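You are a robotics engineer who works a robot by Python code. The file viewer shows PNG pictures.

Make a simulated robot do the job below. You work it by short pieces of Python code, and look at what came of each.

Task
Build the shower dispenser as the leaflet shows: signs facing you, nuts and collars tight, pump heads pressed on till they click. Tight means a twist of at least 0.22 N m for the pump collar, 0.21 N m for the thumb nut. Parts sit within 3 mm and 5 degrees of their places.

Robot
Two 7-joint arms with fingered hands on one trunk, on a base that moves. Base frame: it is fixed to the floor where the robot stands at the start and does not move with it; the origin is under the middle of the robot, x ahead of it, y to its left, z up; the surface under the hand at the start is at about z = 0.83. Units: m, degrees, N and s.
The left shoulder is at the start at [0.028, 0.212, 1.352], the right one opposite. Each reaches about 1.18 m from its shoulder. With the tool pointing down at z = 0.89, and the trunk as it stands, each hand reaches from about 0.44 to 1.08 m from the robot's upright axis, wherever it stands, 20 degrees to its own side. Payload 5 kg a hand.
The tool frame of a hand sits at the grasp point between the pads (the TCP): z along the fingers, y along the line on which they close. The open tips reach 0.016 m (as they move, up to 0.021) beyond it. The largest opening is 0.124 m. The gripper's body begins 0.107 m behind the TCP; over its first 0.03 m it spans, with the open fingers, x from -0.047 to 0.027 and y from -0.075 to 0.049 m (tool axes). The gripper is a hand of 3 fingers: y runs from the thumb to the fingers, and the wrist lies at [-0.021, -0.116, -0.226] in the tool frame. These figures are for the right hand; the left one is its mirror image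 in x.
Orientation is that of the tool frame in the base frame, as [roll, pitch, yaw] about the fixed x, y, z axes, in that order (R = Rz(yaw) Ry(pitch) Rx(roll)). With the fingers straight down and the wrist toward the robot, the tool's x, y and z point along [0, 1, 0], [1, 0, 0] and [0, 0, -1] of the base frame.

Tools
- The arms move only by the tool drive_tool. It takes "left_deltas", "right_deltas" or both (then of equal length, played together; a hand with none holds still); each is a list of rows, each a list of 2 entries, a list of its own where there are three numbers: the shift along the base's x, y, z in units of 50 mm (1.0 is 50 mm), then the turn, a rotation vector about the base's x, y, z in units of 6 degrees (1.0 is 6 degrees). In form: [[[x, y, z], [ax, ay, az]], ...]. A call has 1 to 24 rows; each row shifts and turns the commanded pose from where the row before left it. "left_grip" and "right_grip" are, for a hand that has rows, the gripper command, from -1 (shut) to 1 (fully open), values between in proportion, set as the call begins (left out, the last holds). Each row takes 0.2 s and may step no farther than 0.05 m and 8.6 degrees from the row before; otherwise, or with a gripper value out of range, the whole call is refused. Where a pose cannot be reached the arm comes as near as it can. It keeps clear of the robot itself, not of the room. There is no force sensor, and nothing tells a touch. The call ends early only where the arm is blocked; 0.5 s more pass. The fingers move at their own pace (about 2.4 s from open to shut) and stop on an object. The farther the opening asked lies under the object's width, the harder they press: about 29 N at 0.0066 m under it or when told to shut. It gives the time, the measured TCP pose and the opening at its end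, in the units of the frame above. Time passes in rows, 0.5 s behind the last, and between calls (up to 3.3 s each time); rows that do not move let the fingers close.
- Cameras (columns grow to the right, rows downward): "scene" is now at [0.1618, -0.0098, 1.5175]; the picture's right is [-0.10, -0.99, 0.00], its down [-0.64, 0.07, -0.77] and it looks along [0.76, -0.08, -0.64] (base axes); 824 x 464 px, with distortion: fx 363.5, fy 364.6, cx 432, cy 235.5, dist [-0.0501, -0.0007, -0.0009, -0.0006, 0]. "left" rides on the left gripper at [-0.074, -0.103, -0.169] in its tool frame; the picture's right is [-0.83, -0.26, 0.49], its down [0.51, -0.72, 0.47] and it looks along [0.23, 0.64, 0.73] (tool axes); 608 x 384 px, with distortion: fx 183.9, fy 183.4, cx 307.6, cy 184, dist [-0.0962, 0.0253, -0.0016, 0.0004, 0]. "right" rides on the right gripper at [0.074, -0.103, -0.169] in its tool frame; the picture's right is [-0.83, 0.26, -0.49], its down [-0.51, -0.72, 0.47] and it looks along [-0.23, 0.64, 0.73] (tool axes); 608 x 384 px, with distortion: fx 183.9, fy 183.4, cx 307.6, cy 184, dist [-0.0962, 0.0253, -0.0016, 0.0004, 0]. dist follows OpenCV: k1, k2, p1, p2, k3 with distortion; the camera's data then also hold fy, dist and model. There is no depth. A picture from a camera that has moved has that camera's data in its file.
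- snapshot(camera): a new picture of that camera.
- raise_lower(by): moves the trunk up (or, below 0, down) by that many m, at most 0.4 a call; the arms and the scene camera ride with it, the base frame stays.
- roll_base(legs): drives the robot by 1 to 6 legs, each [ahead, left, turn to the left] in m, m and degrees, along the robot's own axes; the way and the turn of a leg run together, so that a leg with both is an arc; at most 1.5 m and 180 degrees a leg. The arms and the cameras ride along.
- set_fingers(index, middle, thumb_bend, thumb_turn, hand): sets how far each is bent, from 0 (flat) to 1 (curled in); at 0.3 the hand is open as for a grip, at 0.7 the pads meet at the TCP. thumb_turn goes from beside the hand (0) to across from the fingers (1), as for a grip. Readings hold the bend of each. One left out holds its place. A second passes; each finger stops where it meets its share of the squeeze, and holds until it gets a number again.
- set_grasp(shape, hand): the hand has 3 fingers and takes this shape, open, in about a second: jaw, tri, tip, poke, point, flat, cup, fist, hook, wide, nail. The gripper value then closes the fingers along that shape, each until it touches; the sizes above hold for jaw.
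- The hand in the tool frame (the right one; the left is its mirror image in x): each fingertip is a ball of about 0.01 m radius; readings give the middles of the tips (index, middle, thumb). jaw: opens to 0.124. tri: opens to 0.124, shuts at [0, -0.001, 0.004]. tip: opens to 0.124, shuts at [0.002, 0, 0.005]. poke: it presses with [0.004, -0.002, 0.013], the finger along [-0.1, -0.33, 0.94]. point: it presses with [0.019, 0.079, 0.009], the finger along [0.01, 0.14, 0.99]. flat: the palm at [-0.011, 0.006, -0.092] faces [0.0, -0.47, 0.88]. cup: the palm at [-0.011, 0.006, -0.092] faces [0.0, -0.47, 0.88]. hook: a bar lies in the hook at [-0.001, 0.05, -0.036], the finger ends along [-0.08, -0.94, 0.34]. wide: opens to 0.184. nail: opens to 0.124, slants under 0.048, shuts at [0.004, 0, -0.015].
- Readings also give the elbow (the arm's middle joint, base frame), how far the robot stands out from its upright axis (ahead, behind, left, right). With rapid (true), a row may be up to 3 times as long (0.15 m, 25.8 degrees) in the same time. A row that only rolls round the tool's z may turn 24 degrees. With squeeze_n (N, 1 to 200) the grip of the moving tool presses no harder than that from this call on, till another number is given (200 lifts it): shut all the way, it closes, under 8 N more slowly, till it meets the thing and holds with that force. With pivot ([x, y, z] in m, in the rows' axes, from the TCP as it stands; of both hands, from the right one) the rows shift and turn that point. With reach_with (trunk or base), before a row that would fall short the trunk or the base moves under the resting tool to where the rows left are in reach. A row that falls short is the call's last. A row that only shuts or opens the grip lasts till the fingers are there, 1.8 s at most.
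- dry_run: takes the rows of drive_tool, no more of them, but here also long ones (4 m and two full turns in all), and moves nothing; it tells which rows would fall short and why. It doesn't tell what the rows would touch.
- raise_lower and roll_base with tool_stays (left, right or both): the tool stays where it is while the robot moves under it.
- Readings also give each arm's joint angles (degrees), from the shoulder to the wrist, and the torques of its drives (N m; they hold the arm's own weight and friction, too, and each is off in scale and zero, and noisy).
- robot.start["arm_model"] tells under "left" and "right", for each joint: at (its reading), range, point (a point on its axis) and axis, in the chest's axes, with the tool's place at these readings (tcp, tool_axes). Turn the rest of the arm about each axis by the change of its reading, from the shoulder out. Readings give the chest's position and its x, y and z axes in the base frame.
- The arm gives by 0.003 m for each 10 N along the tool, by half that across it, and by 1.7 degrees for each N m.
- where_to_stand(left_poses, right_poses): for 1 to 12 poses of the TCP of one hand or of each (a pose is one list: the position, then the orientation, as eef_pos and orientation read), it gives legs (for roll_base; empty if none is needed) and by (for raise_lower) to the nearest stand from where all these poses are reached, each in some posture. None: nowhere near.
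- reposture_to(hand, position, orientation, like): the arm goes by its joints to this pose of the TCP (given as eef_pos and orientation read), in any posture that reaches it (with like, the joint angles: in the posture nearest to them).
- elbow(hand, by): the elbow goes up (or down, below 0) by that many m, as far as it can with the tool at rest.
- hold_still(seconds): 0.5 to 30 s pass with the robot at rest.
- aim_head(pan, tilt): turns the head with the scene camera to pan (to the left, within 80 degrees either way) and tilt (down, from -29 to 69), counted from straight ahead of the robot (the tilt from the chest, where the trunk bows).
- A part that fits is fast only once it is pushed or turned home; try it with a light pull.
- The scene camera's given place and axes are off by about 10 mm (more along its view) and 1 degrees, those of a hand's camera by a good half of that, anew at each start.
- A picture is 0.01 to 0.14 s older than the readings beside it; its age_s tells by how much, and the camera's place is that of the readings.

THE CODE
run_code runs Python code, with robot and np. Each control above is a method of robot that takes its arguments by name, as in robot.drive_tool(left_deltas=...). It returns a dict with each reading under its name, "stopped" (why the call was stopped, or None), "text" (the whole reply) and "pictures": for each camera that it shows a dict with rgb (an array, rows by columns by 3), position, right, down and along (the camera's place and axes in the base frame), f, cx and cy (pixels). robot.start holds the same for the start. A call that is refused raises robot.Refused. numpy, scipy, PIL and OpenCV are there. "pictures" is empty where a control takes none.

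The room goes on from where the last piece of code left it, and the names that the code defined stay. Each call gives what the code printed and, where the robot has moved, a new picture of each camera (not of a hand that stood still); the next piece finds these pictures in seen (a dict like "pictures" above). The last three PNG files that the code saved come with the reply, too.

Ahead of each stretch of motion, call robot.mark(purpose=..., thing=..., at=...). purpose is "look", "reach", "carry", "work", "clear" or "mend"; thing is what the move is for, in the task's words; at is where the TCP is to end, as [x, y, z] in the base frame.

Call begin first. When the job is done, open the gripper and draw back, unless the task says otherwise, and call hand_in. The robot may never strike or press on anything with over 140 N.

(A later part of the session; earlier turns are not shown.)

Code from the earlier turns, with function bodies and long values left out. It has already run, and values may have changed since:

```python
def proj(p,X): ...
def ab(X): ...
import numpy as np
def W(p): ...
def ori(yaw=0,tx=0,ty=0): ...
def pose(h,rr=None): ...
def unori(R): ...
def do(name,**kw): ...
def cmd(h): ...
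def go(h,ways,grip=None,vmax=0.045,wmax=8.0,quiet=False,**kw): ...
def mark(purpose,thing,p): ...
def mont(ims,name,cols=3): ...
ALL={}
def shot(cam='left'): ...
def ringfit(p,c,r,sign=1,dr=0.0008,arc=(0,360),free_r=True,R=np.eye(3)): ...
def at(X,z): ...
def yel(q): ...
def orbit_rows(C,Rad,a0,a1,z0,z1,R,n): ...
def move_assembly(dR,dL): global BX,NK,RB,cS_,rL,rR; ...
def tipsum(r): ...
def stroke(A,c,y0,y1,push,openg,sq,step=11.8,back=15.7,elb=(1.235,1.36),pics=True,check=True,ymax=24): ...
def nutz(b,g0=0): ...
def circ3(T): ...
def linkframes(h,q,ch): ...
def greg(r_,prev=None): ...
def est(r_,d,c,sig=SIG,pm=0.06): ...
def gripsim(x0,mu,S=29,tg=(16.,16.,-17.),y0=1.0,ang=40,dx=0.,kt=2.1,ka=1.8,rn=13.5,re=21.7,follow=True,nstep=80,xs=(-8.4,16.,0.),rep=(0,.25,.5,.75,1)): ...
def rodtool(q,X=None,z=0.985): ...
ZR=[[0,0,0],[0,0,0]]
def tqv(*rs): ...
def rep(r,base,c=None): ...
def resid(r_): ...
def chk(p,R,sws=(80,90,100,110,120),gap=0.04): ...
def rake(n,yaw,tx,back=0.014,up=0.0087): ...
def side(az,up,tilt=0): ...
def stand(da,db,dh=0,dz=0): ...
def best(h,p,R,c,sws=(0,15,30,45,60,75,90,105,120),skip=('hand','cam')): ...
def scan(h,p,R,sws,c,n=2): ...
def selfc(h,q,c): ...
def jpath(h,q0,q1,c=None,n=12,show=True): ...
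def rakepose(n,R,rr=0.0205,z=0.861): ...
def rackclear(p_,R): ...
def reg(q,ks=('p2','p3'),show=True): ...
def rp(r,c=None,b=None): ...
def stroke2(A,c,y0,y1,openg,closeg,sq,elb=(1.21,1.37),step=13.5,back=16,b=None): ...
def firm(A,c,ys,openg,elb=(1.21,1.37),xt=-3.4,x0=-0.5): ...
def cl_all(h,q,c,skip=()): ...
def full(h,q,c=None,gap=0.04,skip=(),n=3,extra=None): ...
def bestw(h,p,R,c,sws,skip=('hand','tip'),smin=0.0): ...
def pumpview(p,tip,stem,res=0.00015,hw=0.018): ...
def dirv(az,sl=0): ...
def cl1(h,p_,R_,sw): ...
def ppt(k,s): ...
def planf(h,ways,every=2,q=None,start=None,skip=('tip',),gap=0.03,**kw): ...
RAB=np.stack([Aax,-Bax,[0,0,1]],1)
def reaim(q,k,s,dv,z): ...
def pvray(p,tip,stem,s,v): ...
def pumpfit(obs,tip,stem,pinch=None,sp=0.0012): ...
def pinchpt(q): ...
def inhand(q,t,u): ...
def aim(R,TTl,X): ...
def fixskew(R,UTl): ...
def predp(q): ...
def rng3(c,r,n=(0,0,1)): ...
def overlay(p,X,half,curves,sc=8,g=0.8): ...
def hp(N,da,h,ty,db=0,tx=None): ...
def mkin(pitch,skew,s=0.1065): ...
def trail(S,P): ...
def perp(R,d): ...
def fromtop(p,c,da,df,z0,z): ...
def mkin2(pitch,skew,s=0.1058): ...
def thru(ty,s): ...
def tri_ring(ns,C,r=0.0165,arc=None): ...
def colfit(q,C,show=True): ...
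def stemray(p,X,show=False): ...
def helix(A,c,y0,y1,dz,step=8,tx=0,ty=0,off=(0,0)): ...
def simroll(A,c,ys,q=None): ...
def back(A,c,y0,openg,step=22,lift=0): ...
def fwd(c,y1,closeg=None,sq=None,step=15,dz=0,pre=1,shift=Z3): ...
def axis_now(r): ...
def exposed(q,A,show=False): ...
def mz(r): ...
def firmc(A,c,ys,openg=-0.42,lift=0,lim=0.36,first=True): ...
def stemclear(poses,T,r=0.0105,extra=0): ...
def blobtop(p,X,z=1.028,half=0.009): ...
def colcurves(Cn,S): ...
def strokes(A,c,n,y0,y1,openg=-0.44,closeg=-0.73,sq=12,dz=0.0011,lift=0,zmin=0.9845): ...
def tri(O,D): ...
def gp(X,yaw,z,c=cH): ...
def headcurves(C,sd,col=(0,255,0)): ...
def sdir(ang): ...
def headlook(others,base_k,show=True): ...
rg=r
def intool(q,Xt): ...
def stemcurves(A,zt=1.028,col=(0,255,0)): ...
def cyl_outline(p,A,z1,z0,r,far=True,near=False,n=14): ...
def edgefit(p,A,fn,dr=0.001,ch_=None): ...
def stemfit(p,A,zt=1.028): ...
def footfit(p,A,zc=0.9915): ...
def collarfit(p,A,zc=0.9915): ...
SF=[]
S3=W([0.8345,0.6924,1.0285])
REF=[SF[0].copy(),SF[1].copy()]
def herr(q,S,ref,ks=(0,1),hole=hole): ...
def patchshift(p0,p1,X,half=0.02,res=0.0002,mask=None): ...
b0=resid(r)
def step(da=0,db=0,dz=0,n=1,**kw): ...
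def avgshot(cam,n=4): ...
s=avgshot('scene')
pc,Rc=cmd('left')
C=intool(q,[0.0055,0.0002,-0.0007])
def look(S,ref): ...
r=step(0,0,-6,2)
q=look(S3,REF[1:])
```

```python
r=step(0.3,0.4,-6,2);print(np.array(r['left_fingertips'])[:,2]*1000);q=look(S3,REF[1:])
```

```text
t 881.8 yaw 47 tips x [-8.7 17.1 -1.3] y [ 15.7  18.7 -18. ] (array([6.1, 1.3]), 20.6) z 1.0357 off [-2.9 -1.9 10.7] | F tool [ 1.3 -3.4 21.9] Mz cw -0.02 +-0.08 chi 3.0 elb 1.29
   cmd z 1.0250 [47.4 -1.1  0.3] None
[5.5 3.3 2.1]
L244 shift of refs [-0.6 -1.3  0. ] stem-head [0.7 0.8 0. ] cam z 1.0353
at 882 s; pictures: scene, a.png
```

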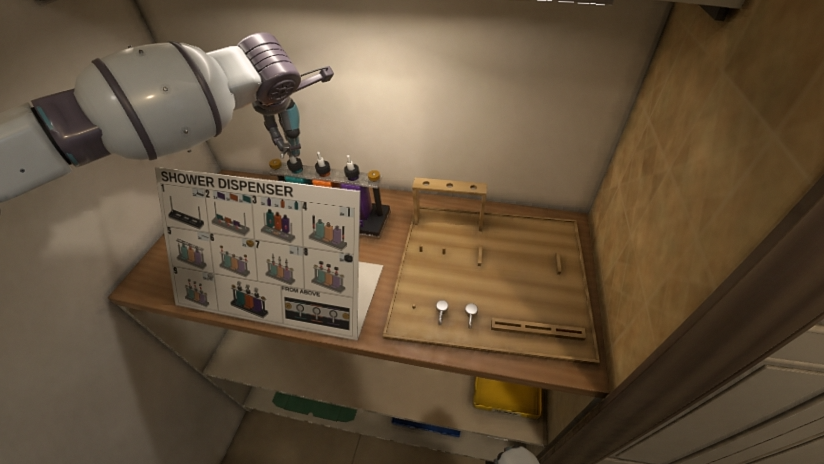

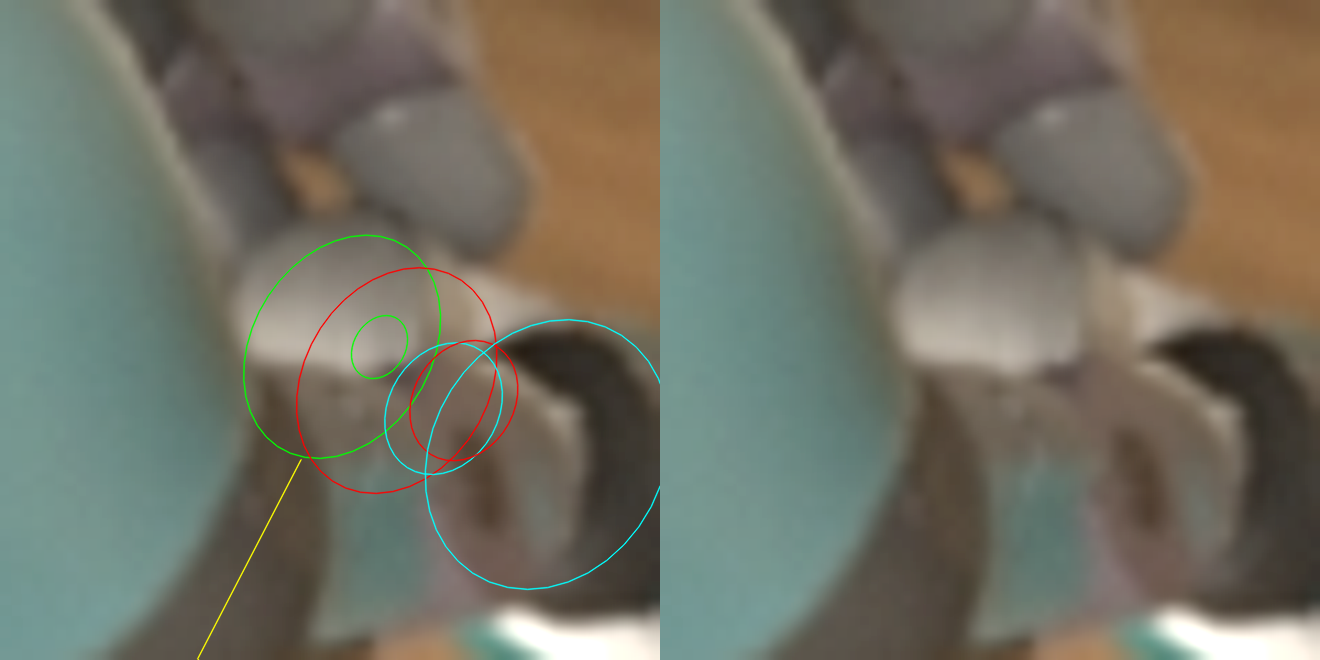

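```python
r=step(0.3,0.4,-4.5,2,grip=-0.95,squeeze_n=200);print(np.array(r['left_fingertips'])[:,2]*1000);q=look(S3,REF[1:])
```

```text
t 882.7 yaw 47 tips x [-7.3 15.5 -3.7] y [ 4.2 15.6 -7.1] (array([7.7, 2.7]), 15.0) z 1.0207 off [-5.7 -0.1  0.2] | F tool [2.1 3.6 1.8] Mz cw -0.16 +-0.08 chi 1.0 elb 1.29
   cmd z 1.0205 [47.3 -0.6 -0. ] None
[0.  5.1 0.4]
L245 shift of refs [ 0.6 -1.4  0. ] stem-head [2.2 1.2 0. ] cam z 1.0200
at 883 s; pictures: scene, left, a.png
```

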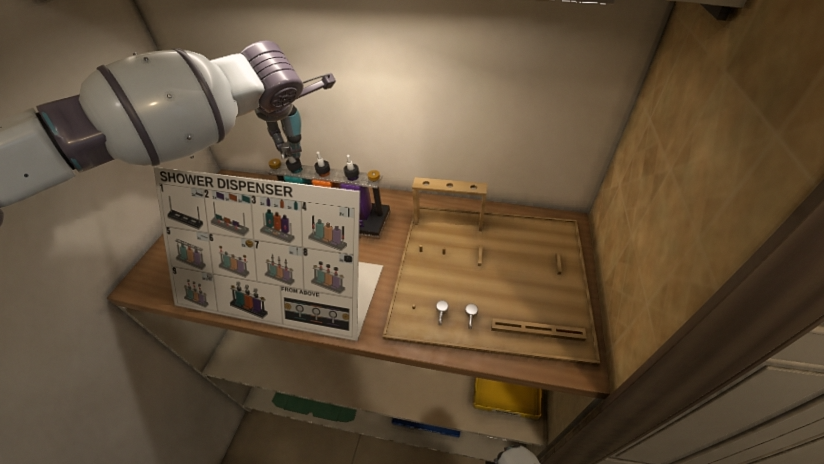

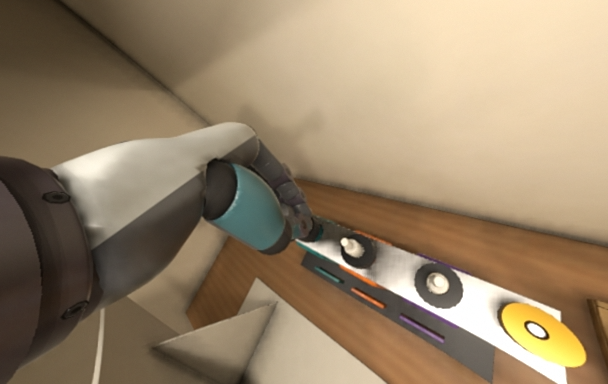

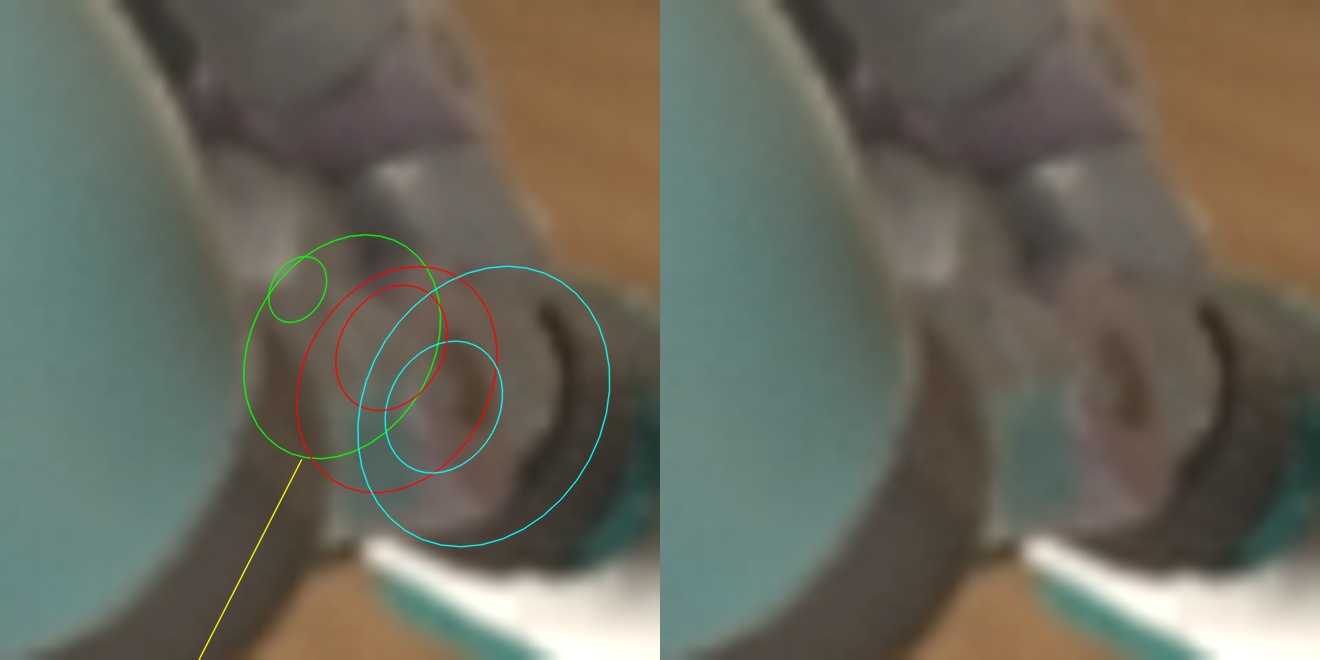

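```python
mark('clear','pump head',at(cmd('left')[0],1.056))
pc,Rc=cmd('left')
r=do('drive_tool',left_deltas=[ZR],left_grip=-0.44);rp(r,b=b0)
r=go('left',[(at(pc,1.04),Rc,1),(at(pc,1.058),Rc,1)],quiet=True);rp(r,b=b0)
q=avgshot('left');s=avgshot('scene');e=herr(q,S3,REF[1:])
C=at(S3,1.038)
mont([overlay(q,C,30,headcurves(C,sdir(-1))+stemcurves(S3,1.0285),sc=11),overlay(q,C,30,[],sc=11),overlay(s,at(S3,1.025),24,headcurves(C,sdir(-1))+stemcurves(S3,1.0285)+stemcurves(SF[1],1.0285),sc=14),overlay(s,at(S3,1.025),24,[],sc=14)],'a.png',2)
```

```text
t 884.5 yaw 48 tips x [-7.6 15.7  0.8] y [ 26.6  26.1 -28.3] (array([3.5, 0.2]), 28.6) z 1.0198 off [-4.5 -1.  -0.7] | F tool [-0.3  0.5  0.7] Mz cw -0.14 +-0.08 chi 4.7 elb 1.28
t 885.3 yaw 48 tips x [-7.6 15.7  0.8] y [ 26.6  26.1 -28.3] (array([3.5, 0.2]), 28.6) z 1.0562 off [-3.2  0.5 -1.8] | F tool [ 0.2 -0.1  0.7] Mz cw 0.00 +-0.08 chi 1.1 elb 1.30
L249 shift of refs [-4.  -0.5  0. ] stem-head [-4.9 -0.1  0. ] cam z 1.0555
at 885 s; pictures: scene, left, a.png
```

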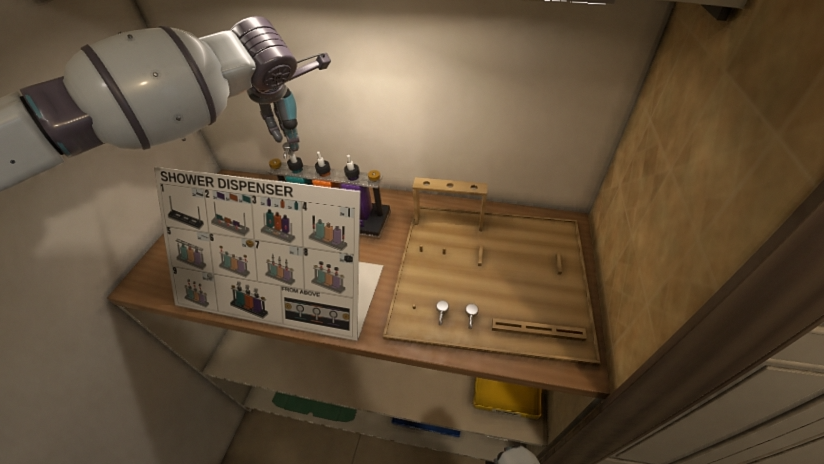

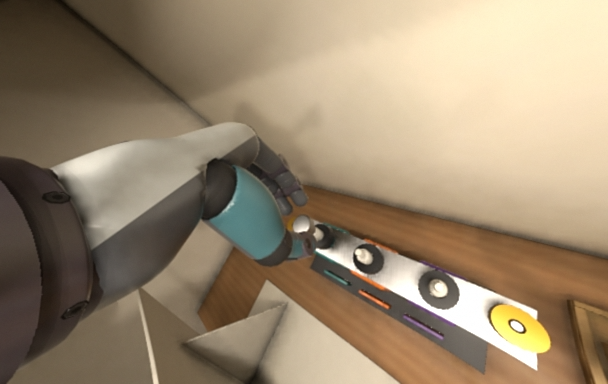

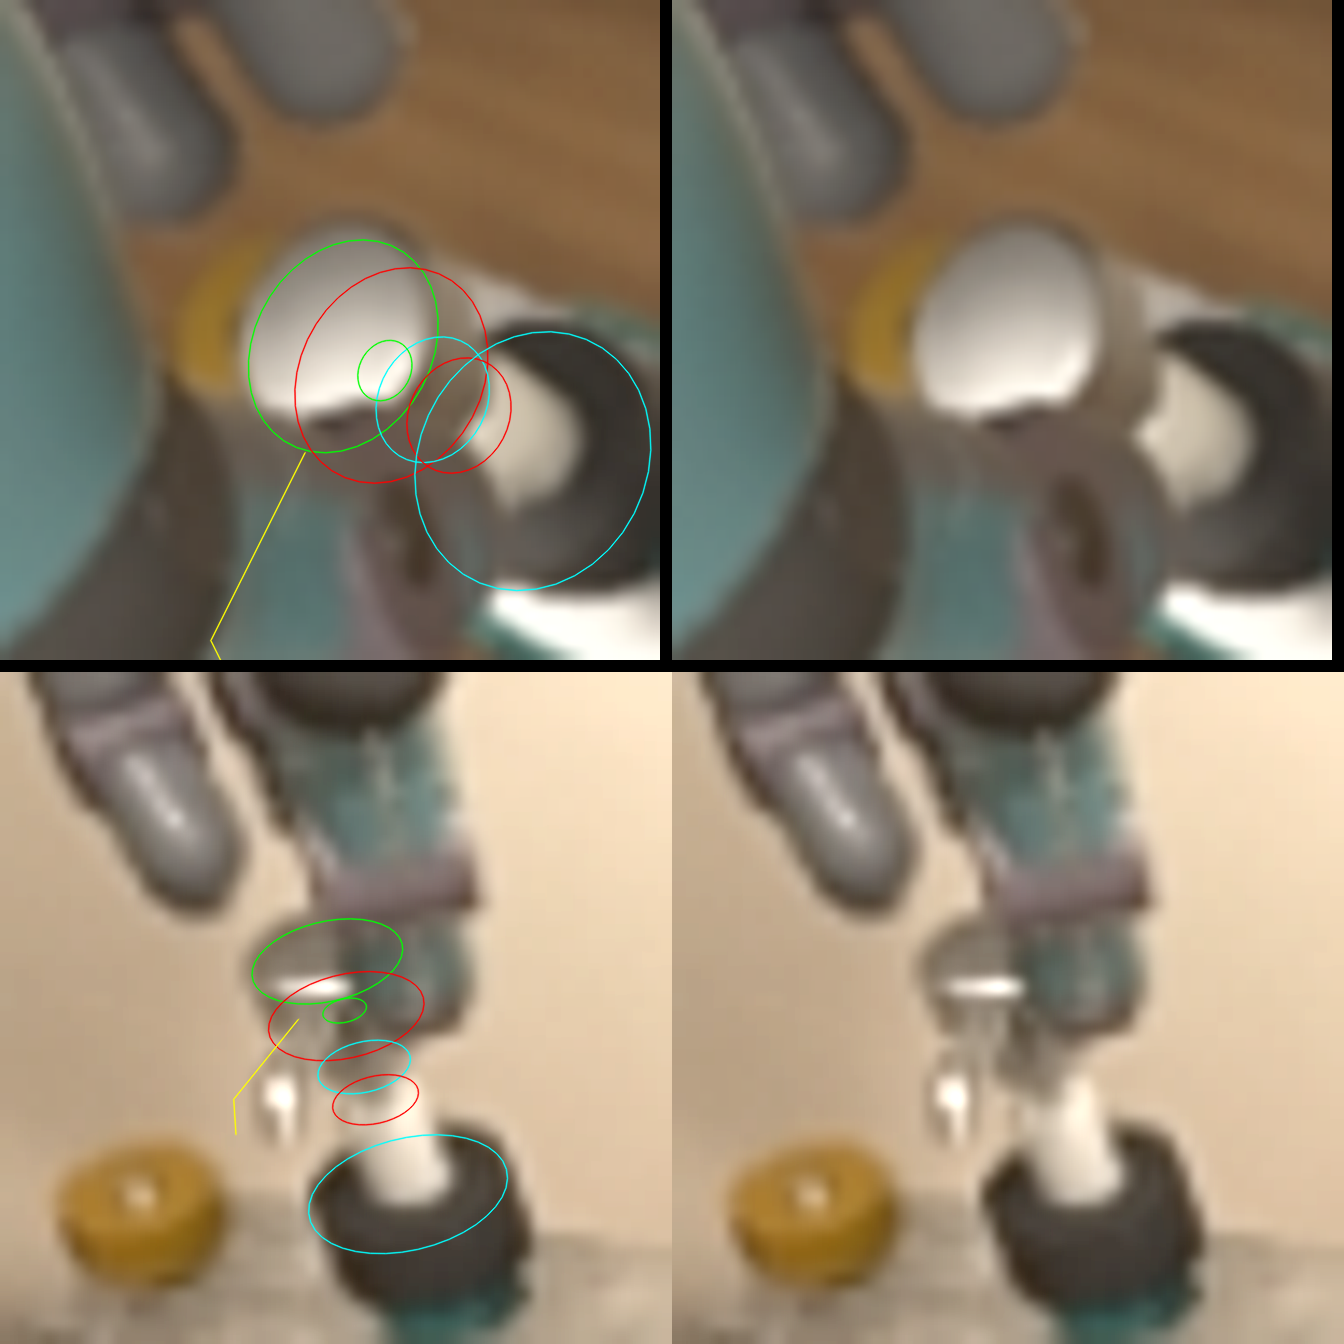

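```python
def knee(C,ang): return C+sdir(ang)*0.034-[0,0,0.003]
k0=np.ravel(proj(s,knee(at(S3,1.038),-1)))
for ang in (5,10,13,15,17,20): print(ang,((np.ravel(proj(s,knee(at(S3,1.038),ang)))-k0)*14).round())
ims=[overlay(ALL[n],at(S3,1.005),16,[],sc=20) for n in ('L238','L239','L249')]+[overlay(ALL[n],at(SF[1],1.005),20,[],sc=16) for n in ('L238','L239','L249')]
mont(ims,'a.png',3)
for sw in (85,90,95): print([cl1('left',at(S3,z),ori(y),sw) for y,z in ((47,1.058),(62,1.058),(62,1.04))])
print(ab(stemfit(q,SF[1],1.0285)[0]).round(4),ab(collarfit(q,SF[1])[0]).round(4),ab(collarfit(q,SF[0])[0]).round(4))
c_,r_,sc=ringfit(q,at(S3,1.0382),0.0117,sign=-1,dr=0.001,free_r=False);print(ab(c_).round(4),sc,(q['pose'][1].T@(c_-q['pose'][0])*1000).round(1))
```

```text
5 [21.  2.]
10 [39.  2.]
13 [50.  2.]
15 [58.  1.]
17 [65.  1.]
20 [76. -0.]
[13, 13, 31]
[13, 13, 31]
[13, 14, 31]
[0.7597 0.6904 1.0285] [0.7645 0.6917 0.9915] [0.6922 0.69   0.9915]
[0.8369 0.6941 1.0382] 0.4773742423138018 [ 5.   2.5 17.3]
at 885 s; pictures: a.png
```

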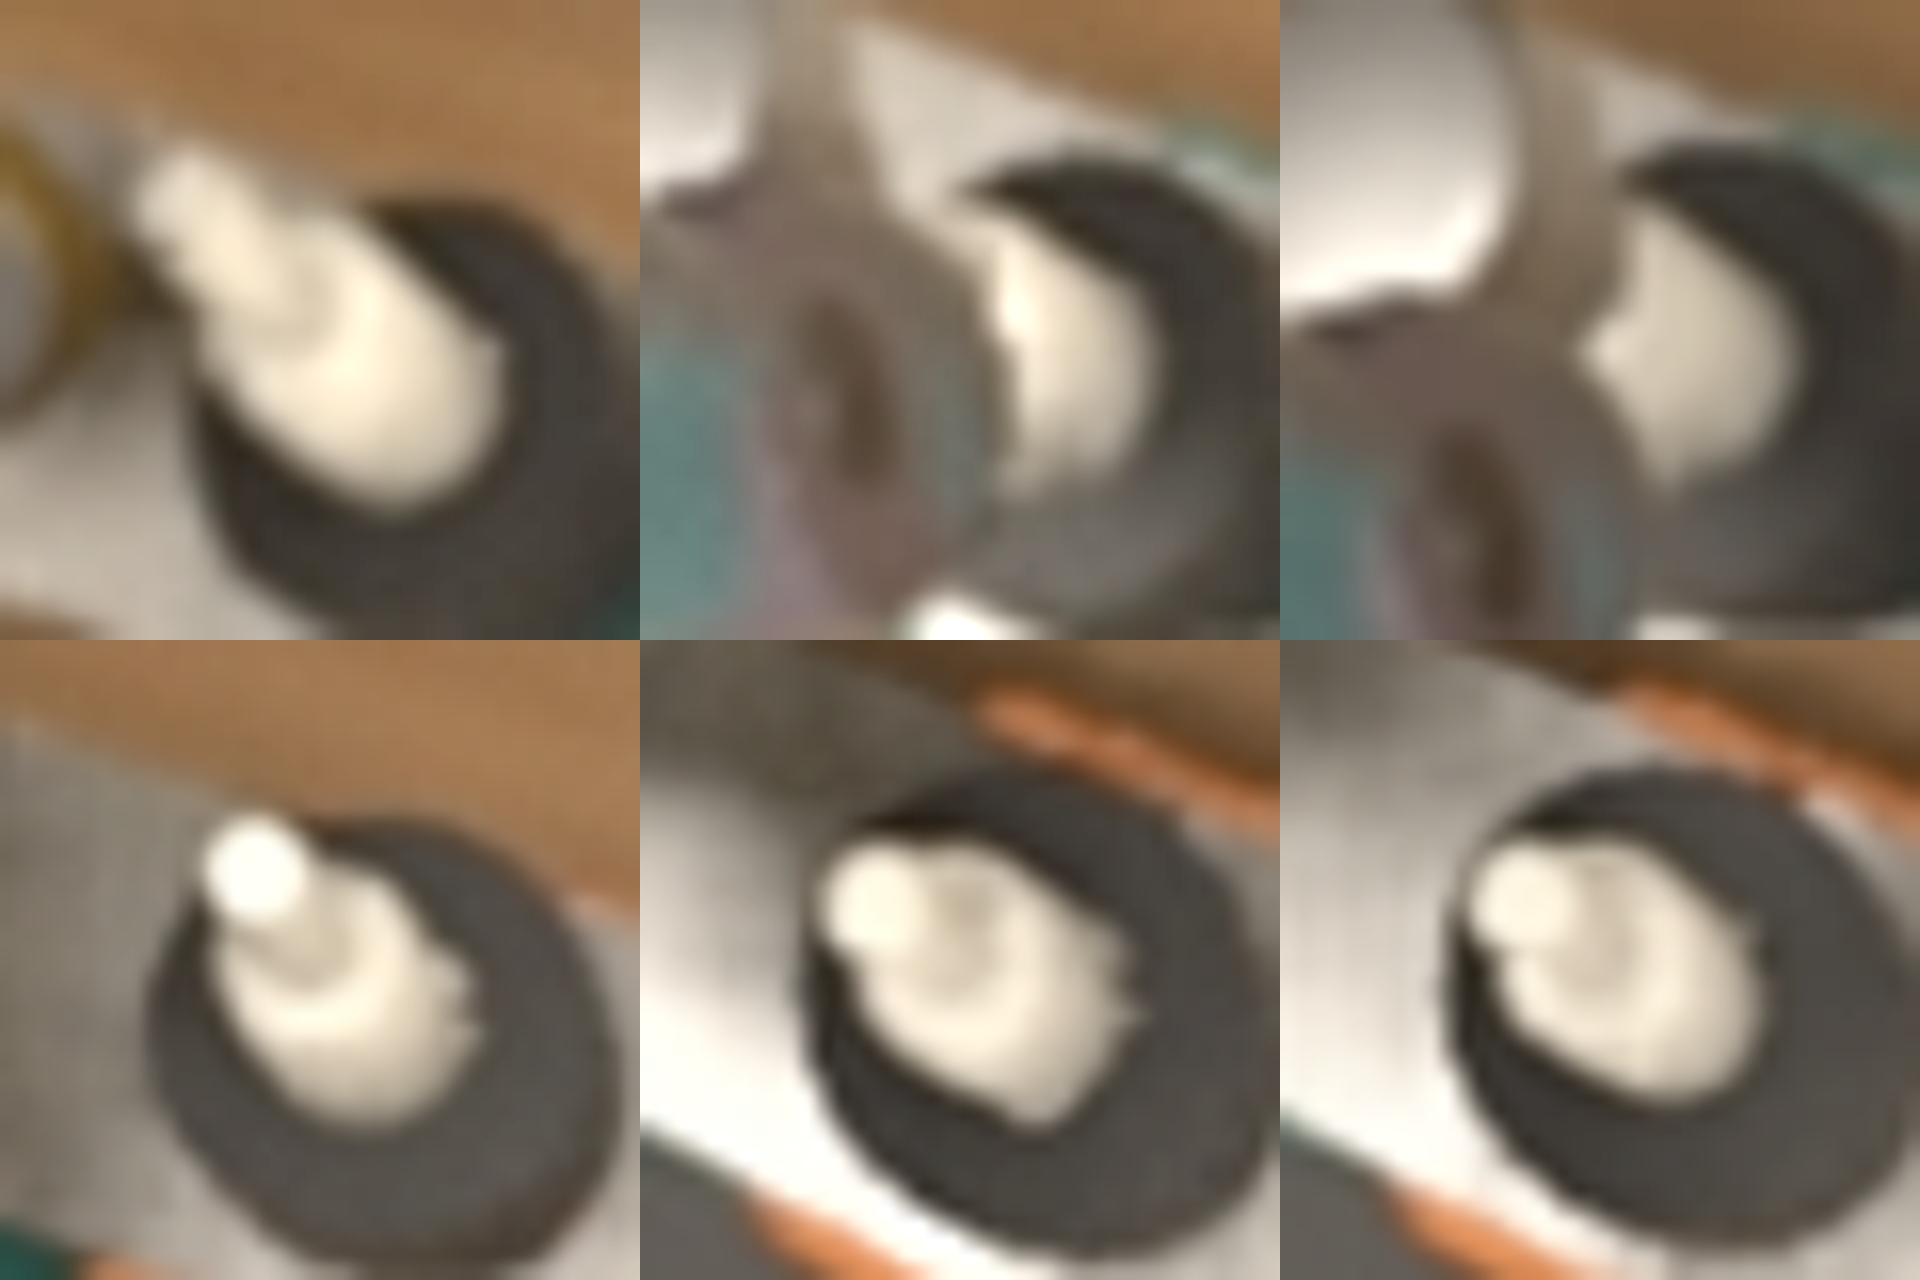

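```python
cG=np.array([0.0045,0.0005,0.0045])
pc,Rc=cmd('left');Ac=pc+Rc@np.array([0.005,0.0017,0]) # axis in command coordinates
mark('mend','pump head',at(Ac,1.04))
r=go('left',[(at(Ac-ori(58)@cG,1.054),ori(58),2),(at(Ac-ori(59.5)@cG,1.0408),ori(59.5),2)],quiet=True);rp(r,b=b0);print(unori(pose('left')[1]))
q=shot('left');s=shot('scene');C=intool(q,[0.0045,0.0005,0.0]);C[2]=1.0385
c_,r_,sc=ringfit(q,C,0.0117,sign=-1,dr=0.001,free_r=False);print(ab(c_).round(4),sc,(q['pose'][1].T@(c_-q['pose'][0])*1000).round(1))
mont([overlay(q,C,30,headcurves(C,sdir(13)),sc=11),overlay(q,C,30,[],sc=11),overlay(s,at(S3,1.025),24,headcurves(at(S3,1.038),sdir(13)),sc=14),overlay(s,at(S3,1.025),24,[],sc=14)],'a.png',2)
```

```text
t 886.6 yaw 60 tips x [-7.6 15.7  0.8] y [ 26.6  26.1 -28.3] (array([3.5, 0.2]), 28.6) z 1.0386 off [-3.  -1.1 -2.2] | F tool [-0.3  0.3  0.5] Mz cw 0.00 +-0.08 chi 6.8 elb 1.29
[60.2026 -0.5     0.3   ]
[0.837  0.6921 1.0385] 0.6312710980178294 [5.3 0.5 0.5]
at 887 s; pictures: scene, left, a.png
```

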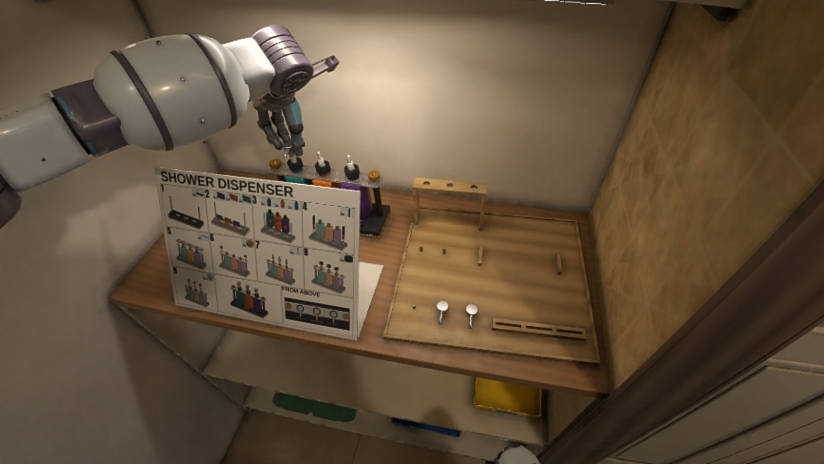

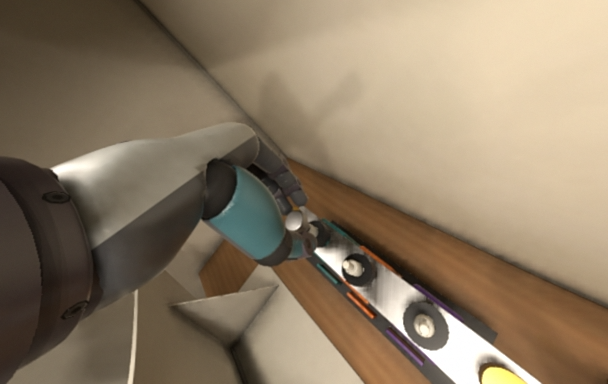

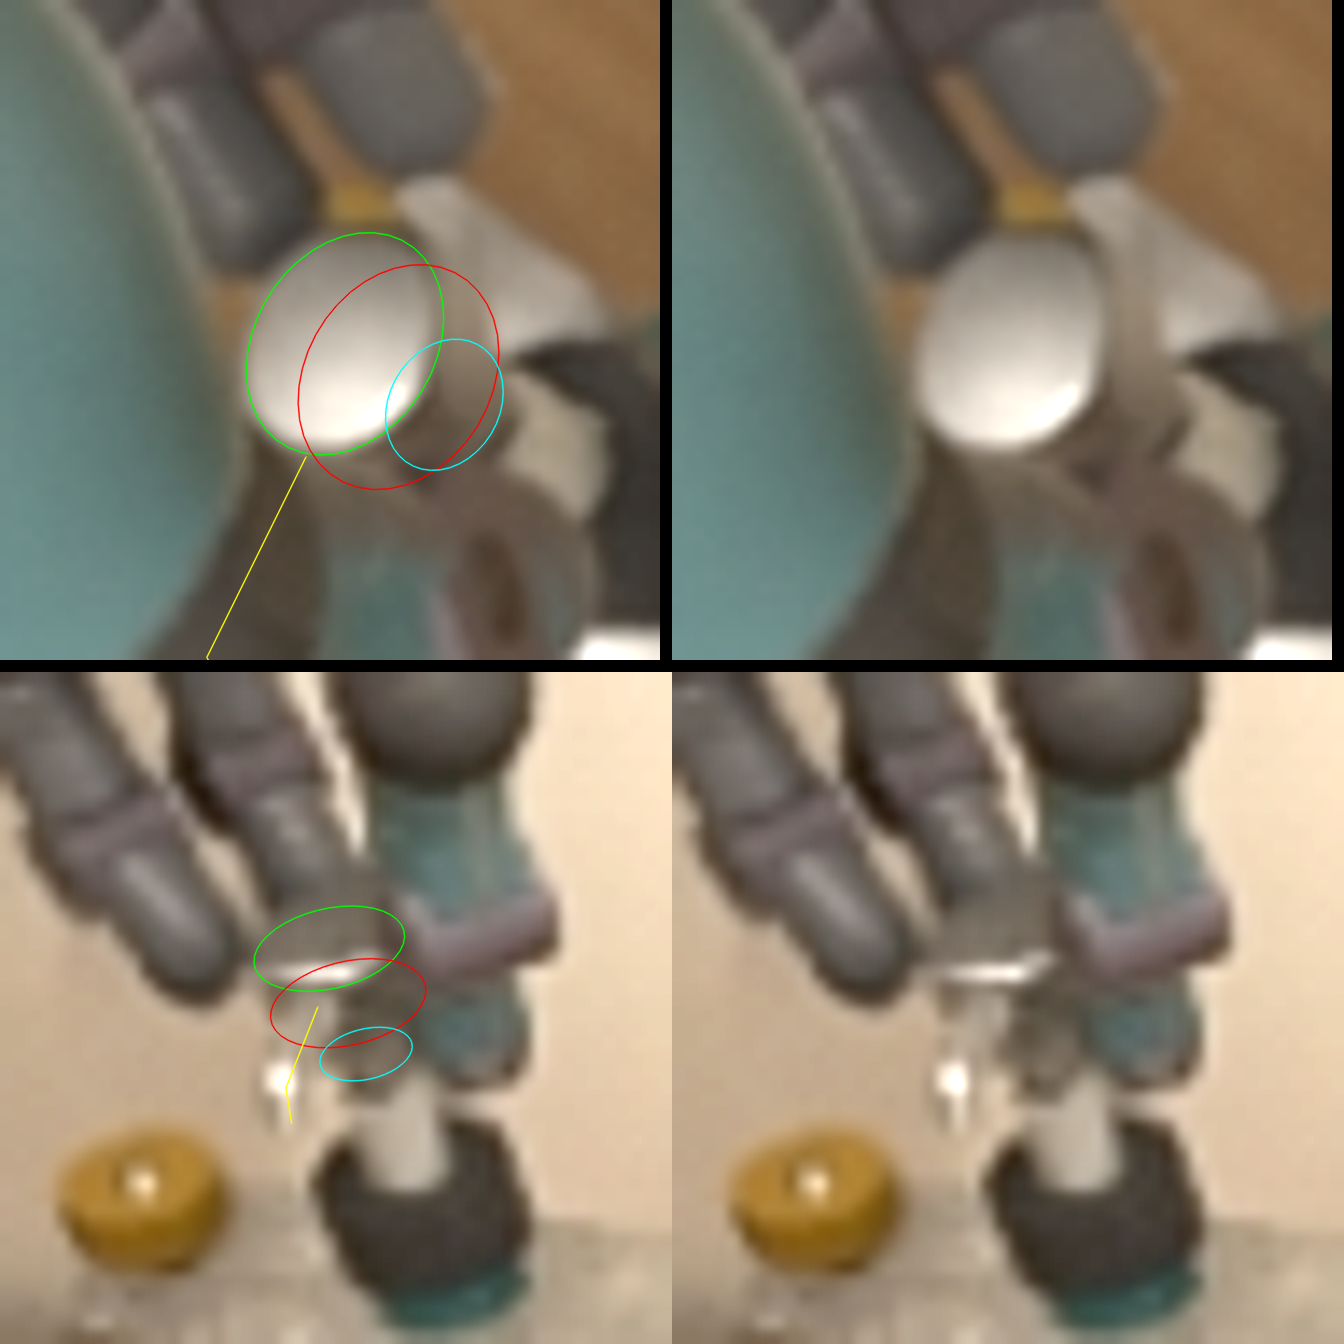

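```python
cG=np.array([0.0053,0.0004,0.0045])
r1=do('drive_tool',left_deltas=[ZR],left_grip=-0.88,squeeze_n=20);rp(r1,b=b0)
r=fwd(cG,45.5,step=7,pre=0);rp(r,b=b0);print(unori(pose('left')[1]))
q=shot('left');s=avgshot('scene')
C=intool(q,[0.0053,0.0005,0.0])
mont([overlay(q,C,30,headcurves(C,sdir(-1)),sc=11),overlay(q,C,30,[],sc=11),overlay(s,at(S3,1.025),24,headcurves(at(S3,1.038),sdir(-1))+stemcurves(S3,1.0285)[2:],sc=14),overlay(s,at(S3,1.025),24,[],sc=14)],'a.png',2)
```

```text
t 887.8 yaw 60 tips x [-8.3 15.8  0. ] y [ 16.4  18.1 -19.5] (array([4.9, 0.5]), 20.6) z 1.0381 off [-3.  -1.3 -2.7] | F tool [ 0.5 -0.7 -1. ] Mz cw 0.02 +-0.08 chi 0.7 elb 1.29
t 888.7 yaw 46 tips x [-8.8 15.8 -1. ] y [ 15.6  18.1 -17.6] (array([5.1, 1.3]), 19.9) z 1.0402 off [-2.2 -0.5 -0.6] | F tool [-0.1 -0.3 -0.2] Mz cw 0.04 +-0.08 chi 1.5 elb 1.30
[46.2 -0.8 -0. ]
at 889 s; pictures: scene, left, a.png
```

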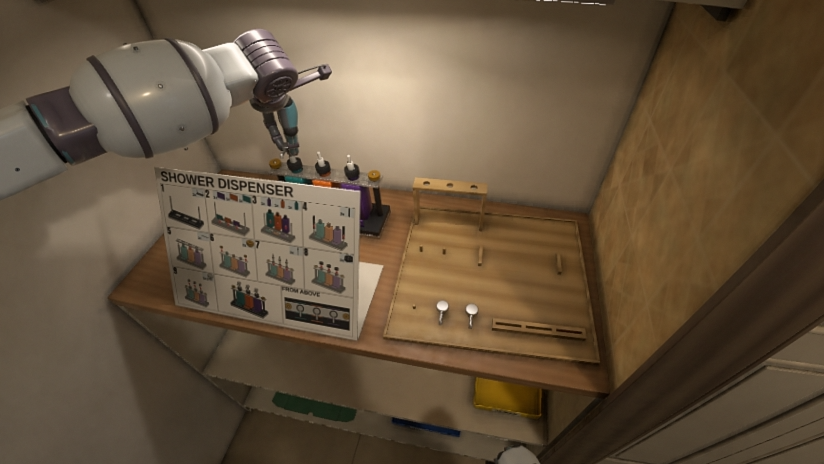

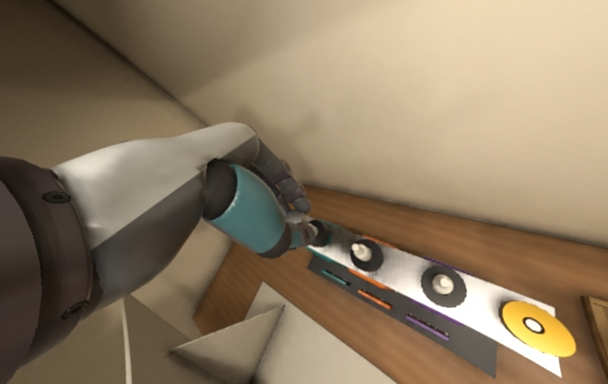

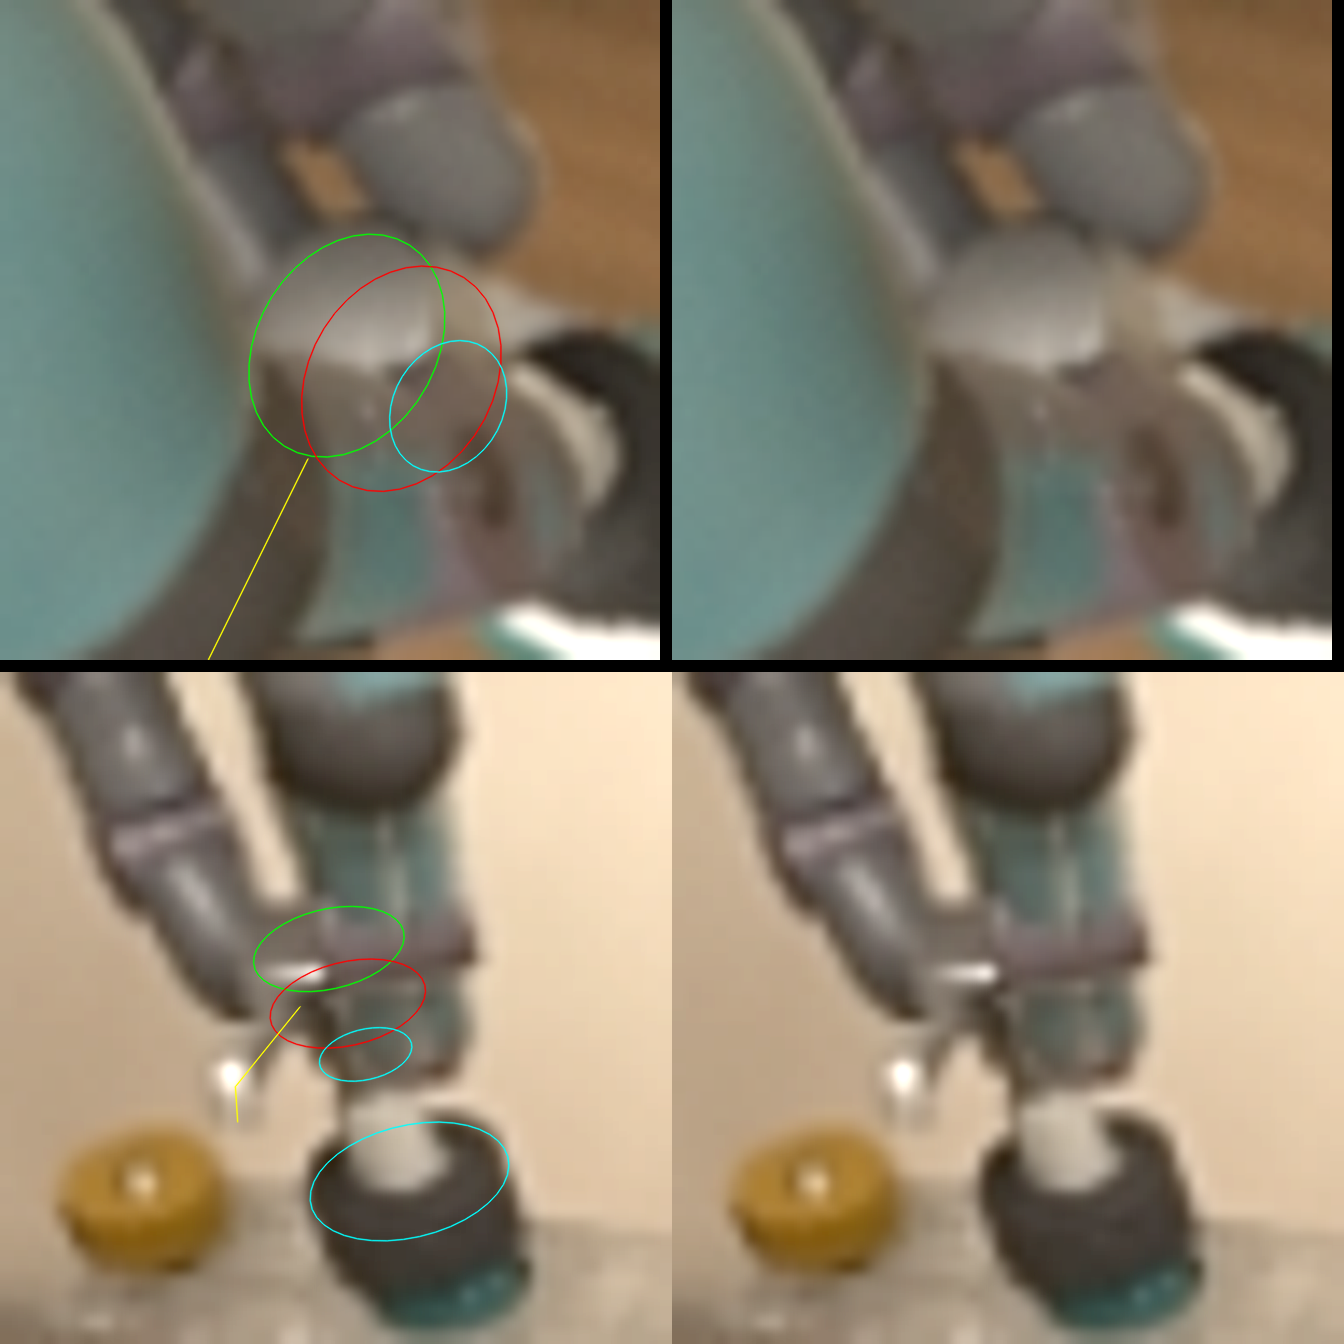

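```python
mark('work','pump head',at(cmd('left')[0],1.044))
qa=q;r=step(0,0,7,2);print(np.array(r['left_fingertips'])[:,2]*1000);q=shot('left');s2=avgshot('scene')
C=intool(q,[0.0053,0.0005,0.0])
mont([overlay(qa,intool(qa,[0.0053,0.0005,0.0]),30,[],sc=11),overlay(q,C,30,[],sc=11),overlay(s,at(S3,1.025),24,stemcurves(S3,1.0285)[2:],sc=14),overlay(s2,at(S3,1.025),24,stemcurves(S3,1.0285)[2:],sc=14)],'a.png',2)
```

```text
t 889.7 yaw 46 tips x [-8.2 15.8 -1.7] y [ 14.8  18.1 -18.7] (array([6. , 0.2]), 20.4) z 1.0427 off [-2.2 -0.7 -5.1] | F tool [-0.6  2.4 -7.7] Mz cw 0.07 +-0.08 chi 8.4 elb 1.30
   cmd z 1.0478 [46.4 -0.5 -0.1] None
[5.2 5.5 3.5]
at 890 s; pictures: scene, left, a.png
```

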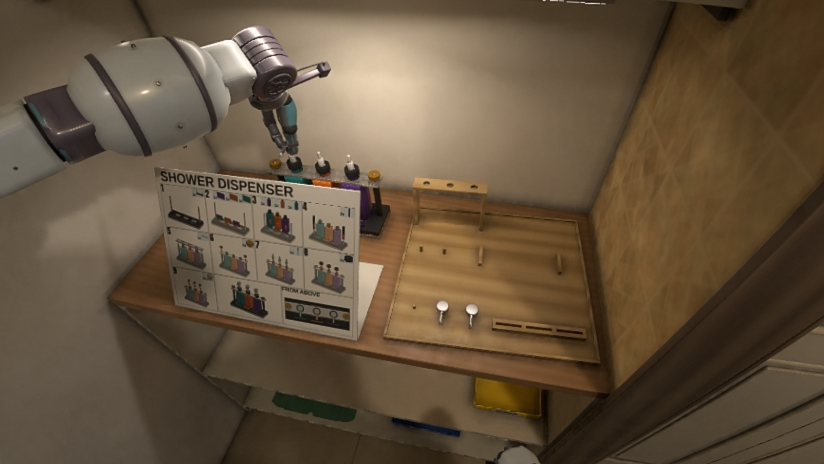

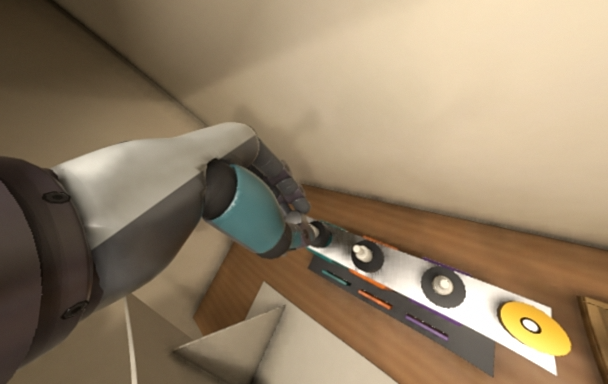

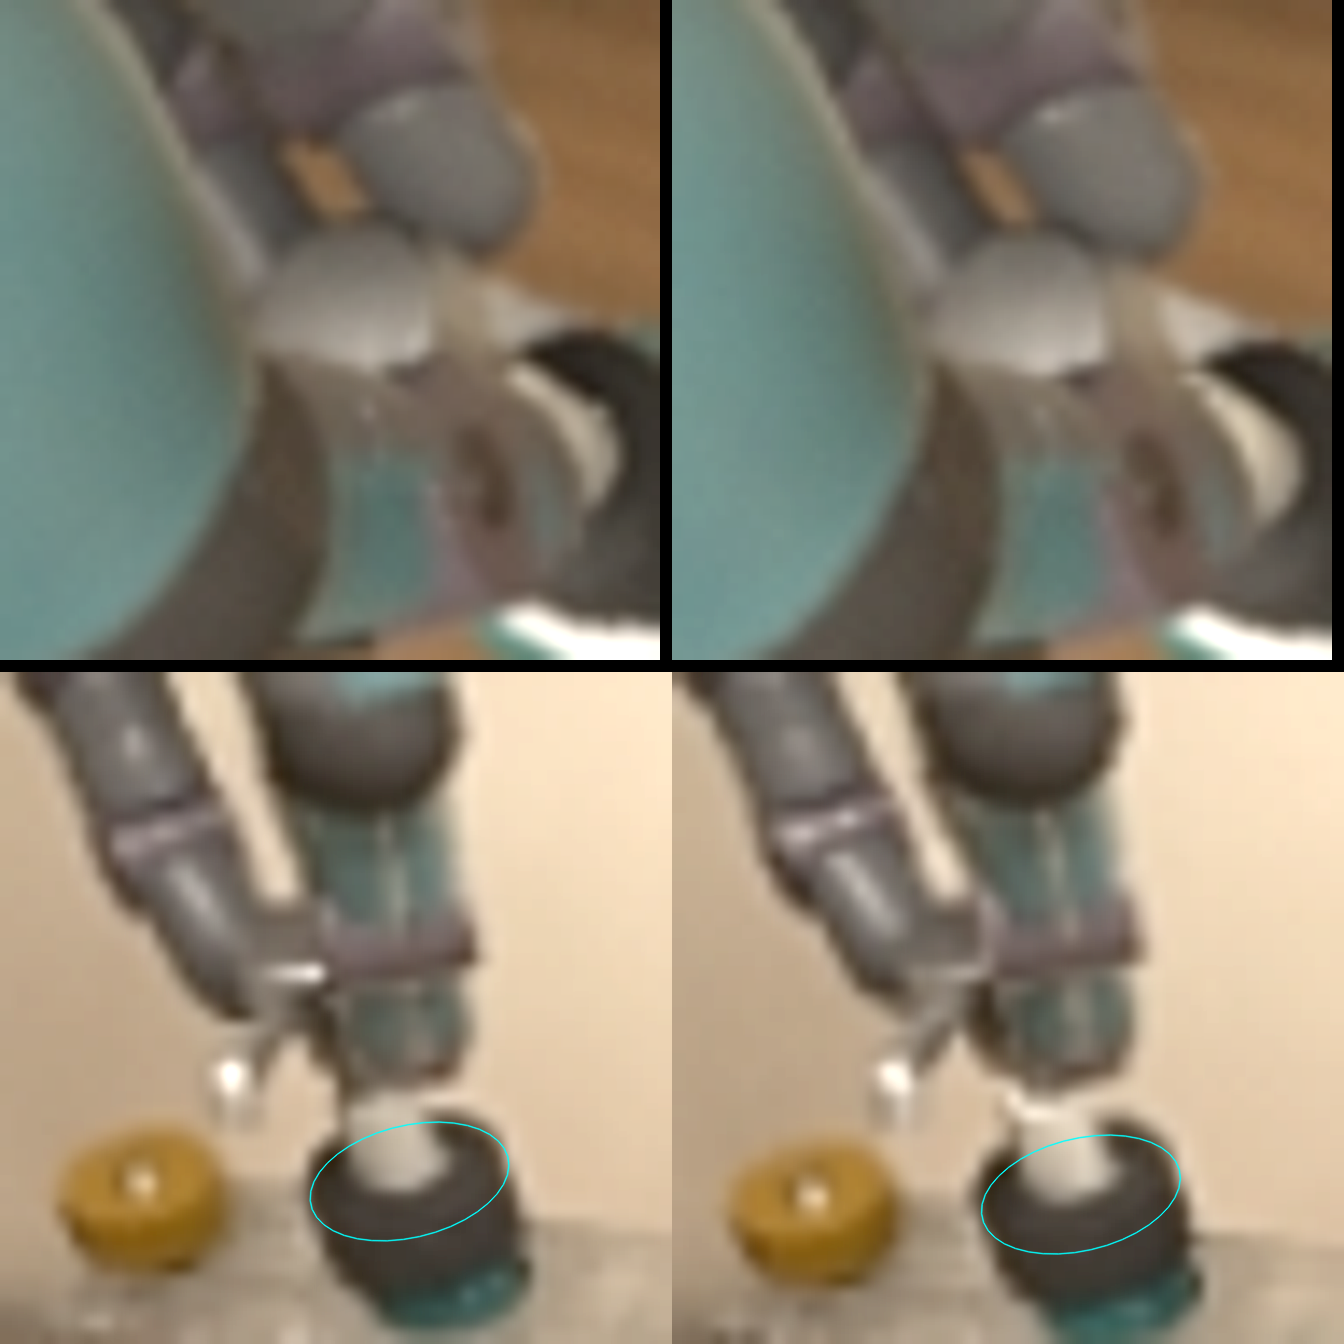

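```python
r=step(0,0,-7.5,2)
mark('clear','pump head',at(cmd('left')[0],1.058))
r=do('drive_tool',left_deltas=[ZR],left_grip=-0.46);rp(r,b=b0)
p0,R0=cmd('left');YP=50
H1=W([0.4388,0.4540,0.858])
off=RAB@np.array([0.002,0.002,0])
cH=np.array([0.0048,0.0005,0.0045])
ways=[(at(p0,1.058),R0,2),(W([0.77,0.675,1.056]),ori(44)),(W([0.62,0.645,1.048]),ori(42)),(W([0.51,0.62,1.03]),ori(42)),(W([0.455,0.52,0.955]),ori(46)),(gp(H1,YP,0.888,cH)+off,ori(YP))]
q_=planf('left',ways,every=2)
```

```text
t 890.6 yaw 46 tips x [-8.9 15.8  0.1] y [ 14.6  18.1 -18.8] (array([5.7, 0.6]), 20.2) z 1.0418 off [-2.4 -0.6  1.5] | F tool [0.9 0.4 4.6] Mz cw 0.06 +-0.08 chi 4.2 elb 1.30
   cmd z 1.0403 [46.4 -0.7 -0. ] None
t 892.0 yaw 46 tips x [-9.  15.5 -1.1] y [ 26.9  26.2 -27.9] (array([2.5, 0.6]), 28.7) z 1.0388 off [-3.1 -0.4 -1.5] | F tool [0.2 0.1 0.8] Mz cw 0.00 +-0.08 chi 2.6 elb 1.30
0 [0.834 0.696 1.049] [45.  0. -0.] sw 88 j6 35 [(0.022, 'upshelf', 'drum'), (0.03, 'upshelf', 'neck')]
2 [0.802 0.685 1.057] [45.  0. -0.] sw 88 j6 33 [(0.014, 'upshelf', 'drum'), (0.027, 'upshelf', 'neck')]
4 [0.732 0.668 1.054] [44.  0. -0.] sw 87 j6 28 [(0.019, 'upshelf', 'drum'), (0.04, 'upshelf', 'neck')]
6 [0.658 0.652 1.05 ] [42.  0. -0.] sw 86 j6 23 [(0.028, 'upshelf', 'drum'), (0.053, 'upshelf', 'neck')]
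8 [0.583 0.637 1.042] [42.  0. -0.] sw 86 j6 18 [(0.045, 'upshelf', 'drum'), (0.061, 'leaflet', 'hand')]
10 [0.51 0.62 1.03] [42.  0. -0.] sw 84 j6 14 [(0.065, 'upshelf', 'drum'), (0.079, 'upshelf', 'fore')]
12 [0.482 0.57  0.992] [44.  0. -0.] sw 84 j6 10 [(0.078, 'leaflet', 'fore'), (0.078, 'leaflet', 'hand')]
14 [0.455 0.52  0.955] [46.  0. -0.] sw 82 j6 6 [(0.076, 'leaflet', 'fore'), (0.078, 'leaflet', 'hand')]
16 [0.443 0.477 0.91 ] [49.  0. -0.] sw 81 j6 4 [(0.082, 'leaflet', 'fore'), (0.083, 'leaflet', 'hand')]
17 [0.437 0.455 0.888] [50.  0. -0.] sw 80 j6 3 [(0.084, 'leaflet', 'fore'), (0.086, 'leaflet', 'hand')]
rows 18 worst (0.013, 'upshelf', 'drum')
at 892 s; pictures: scene, left
```

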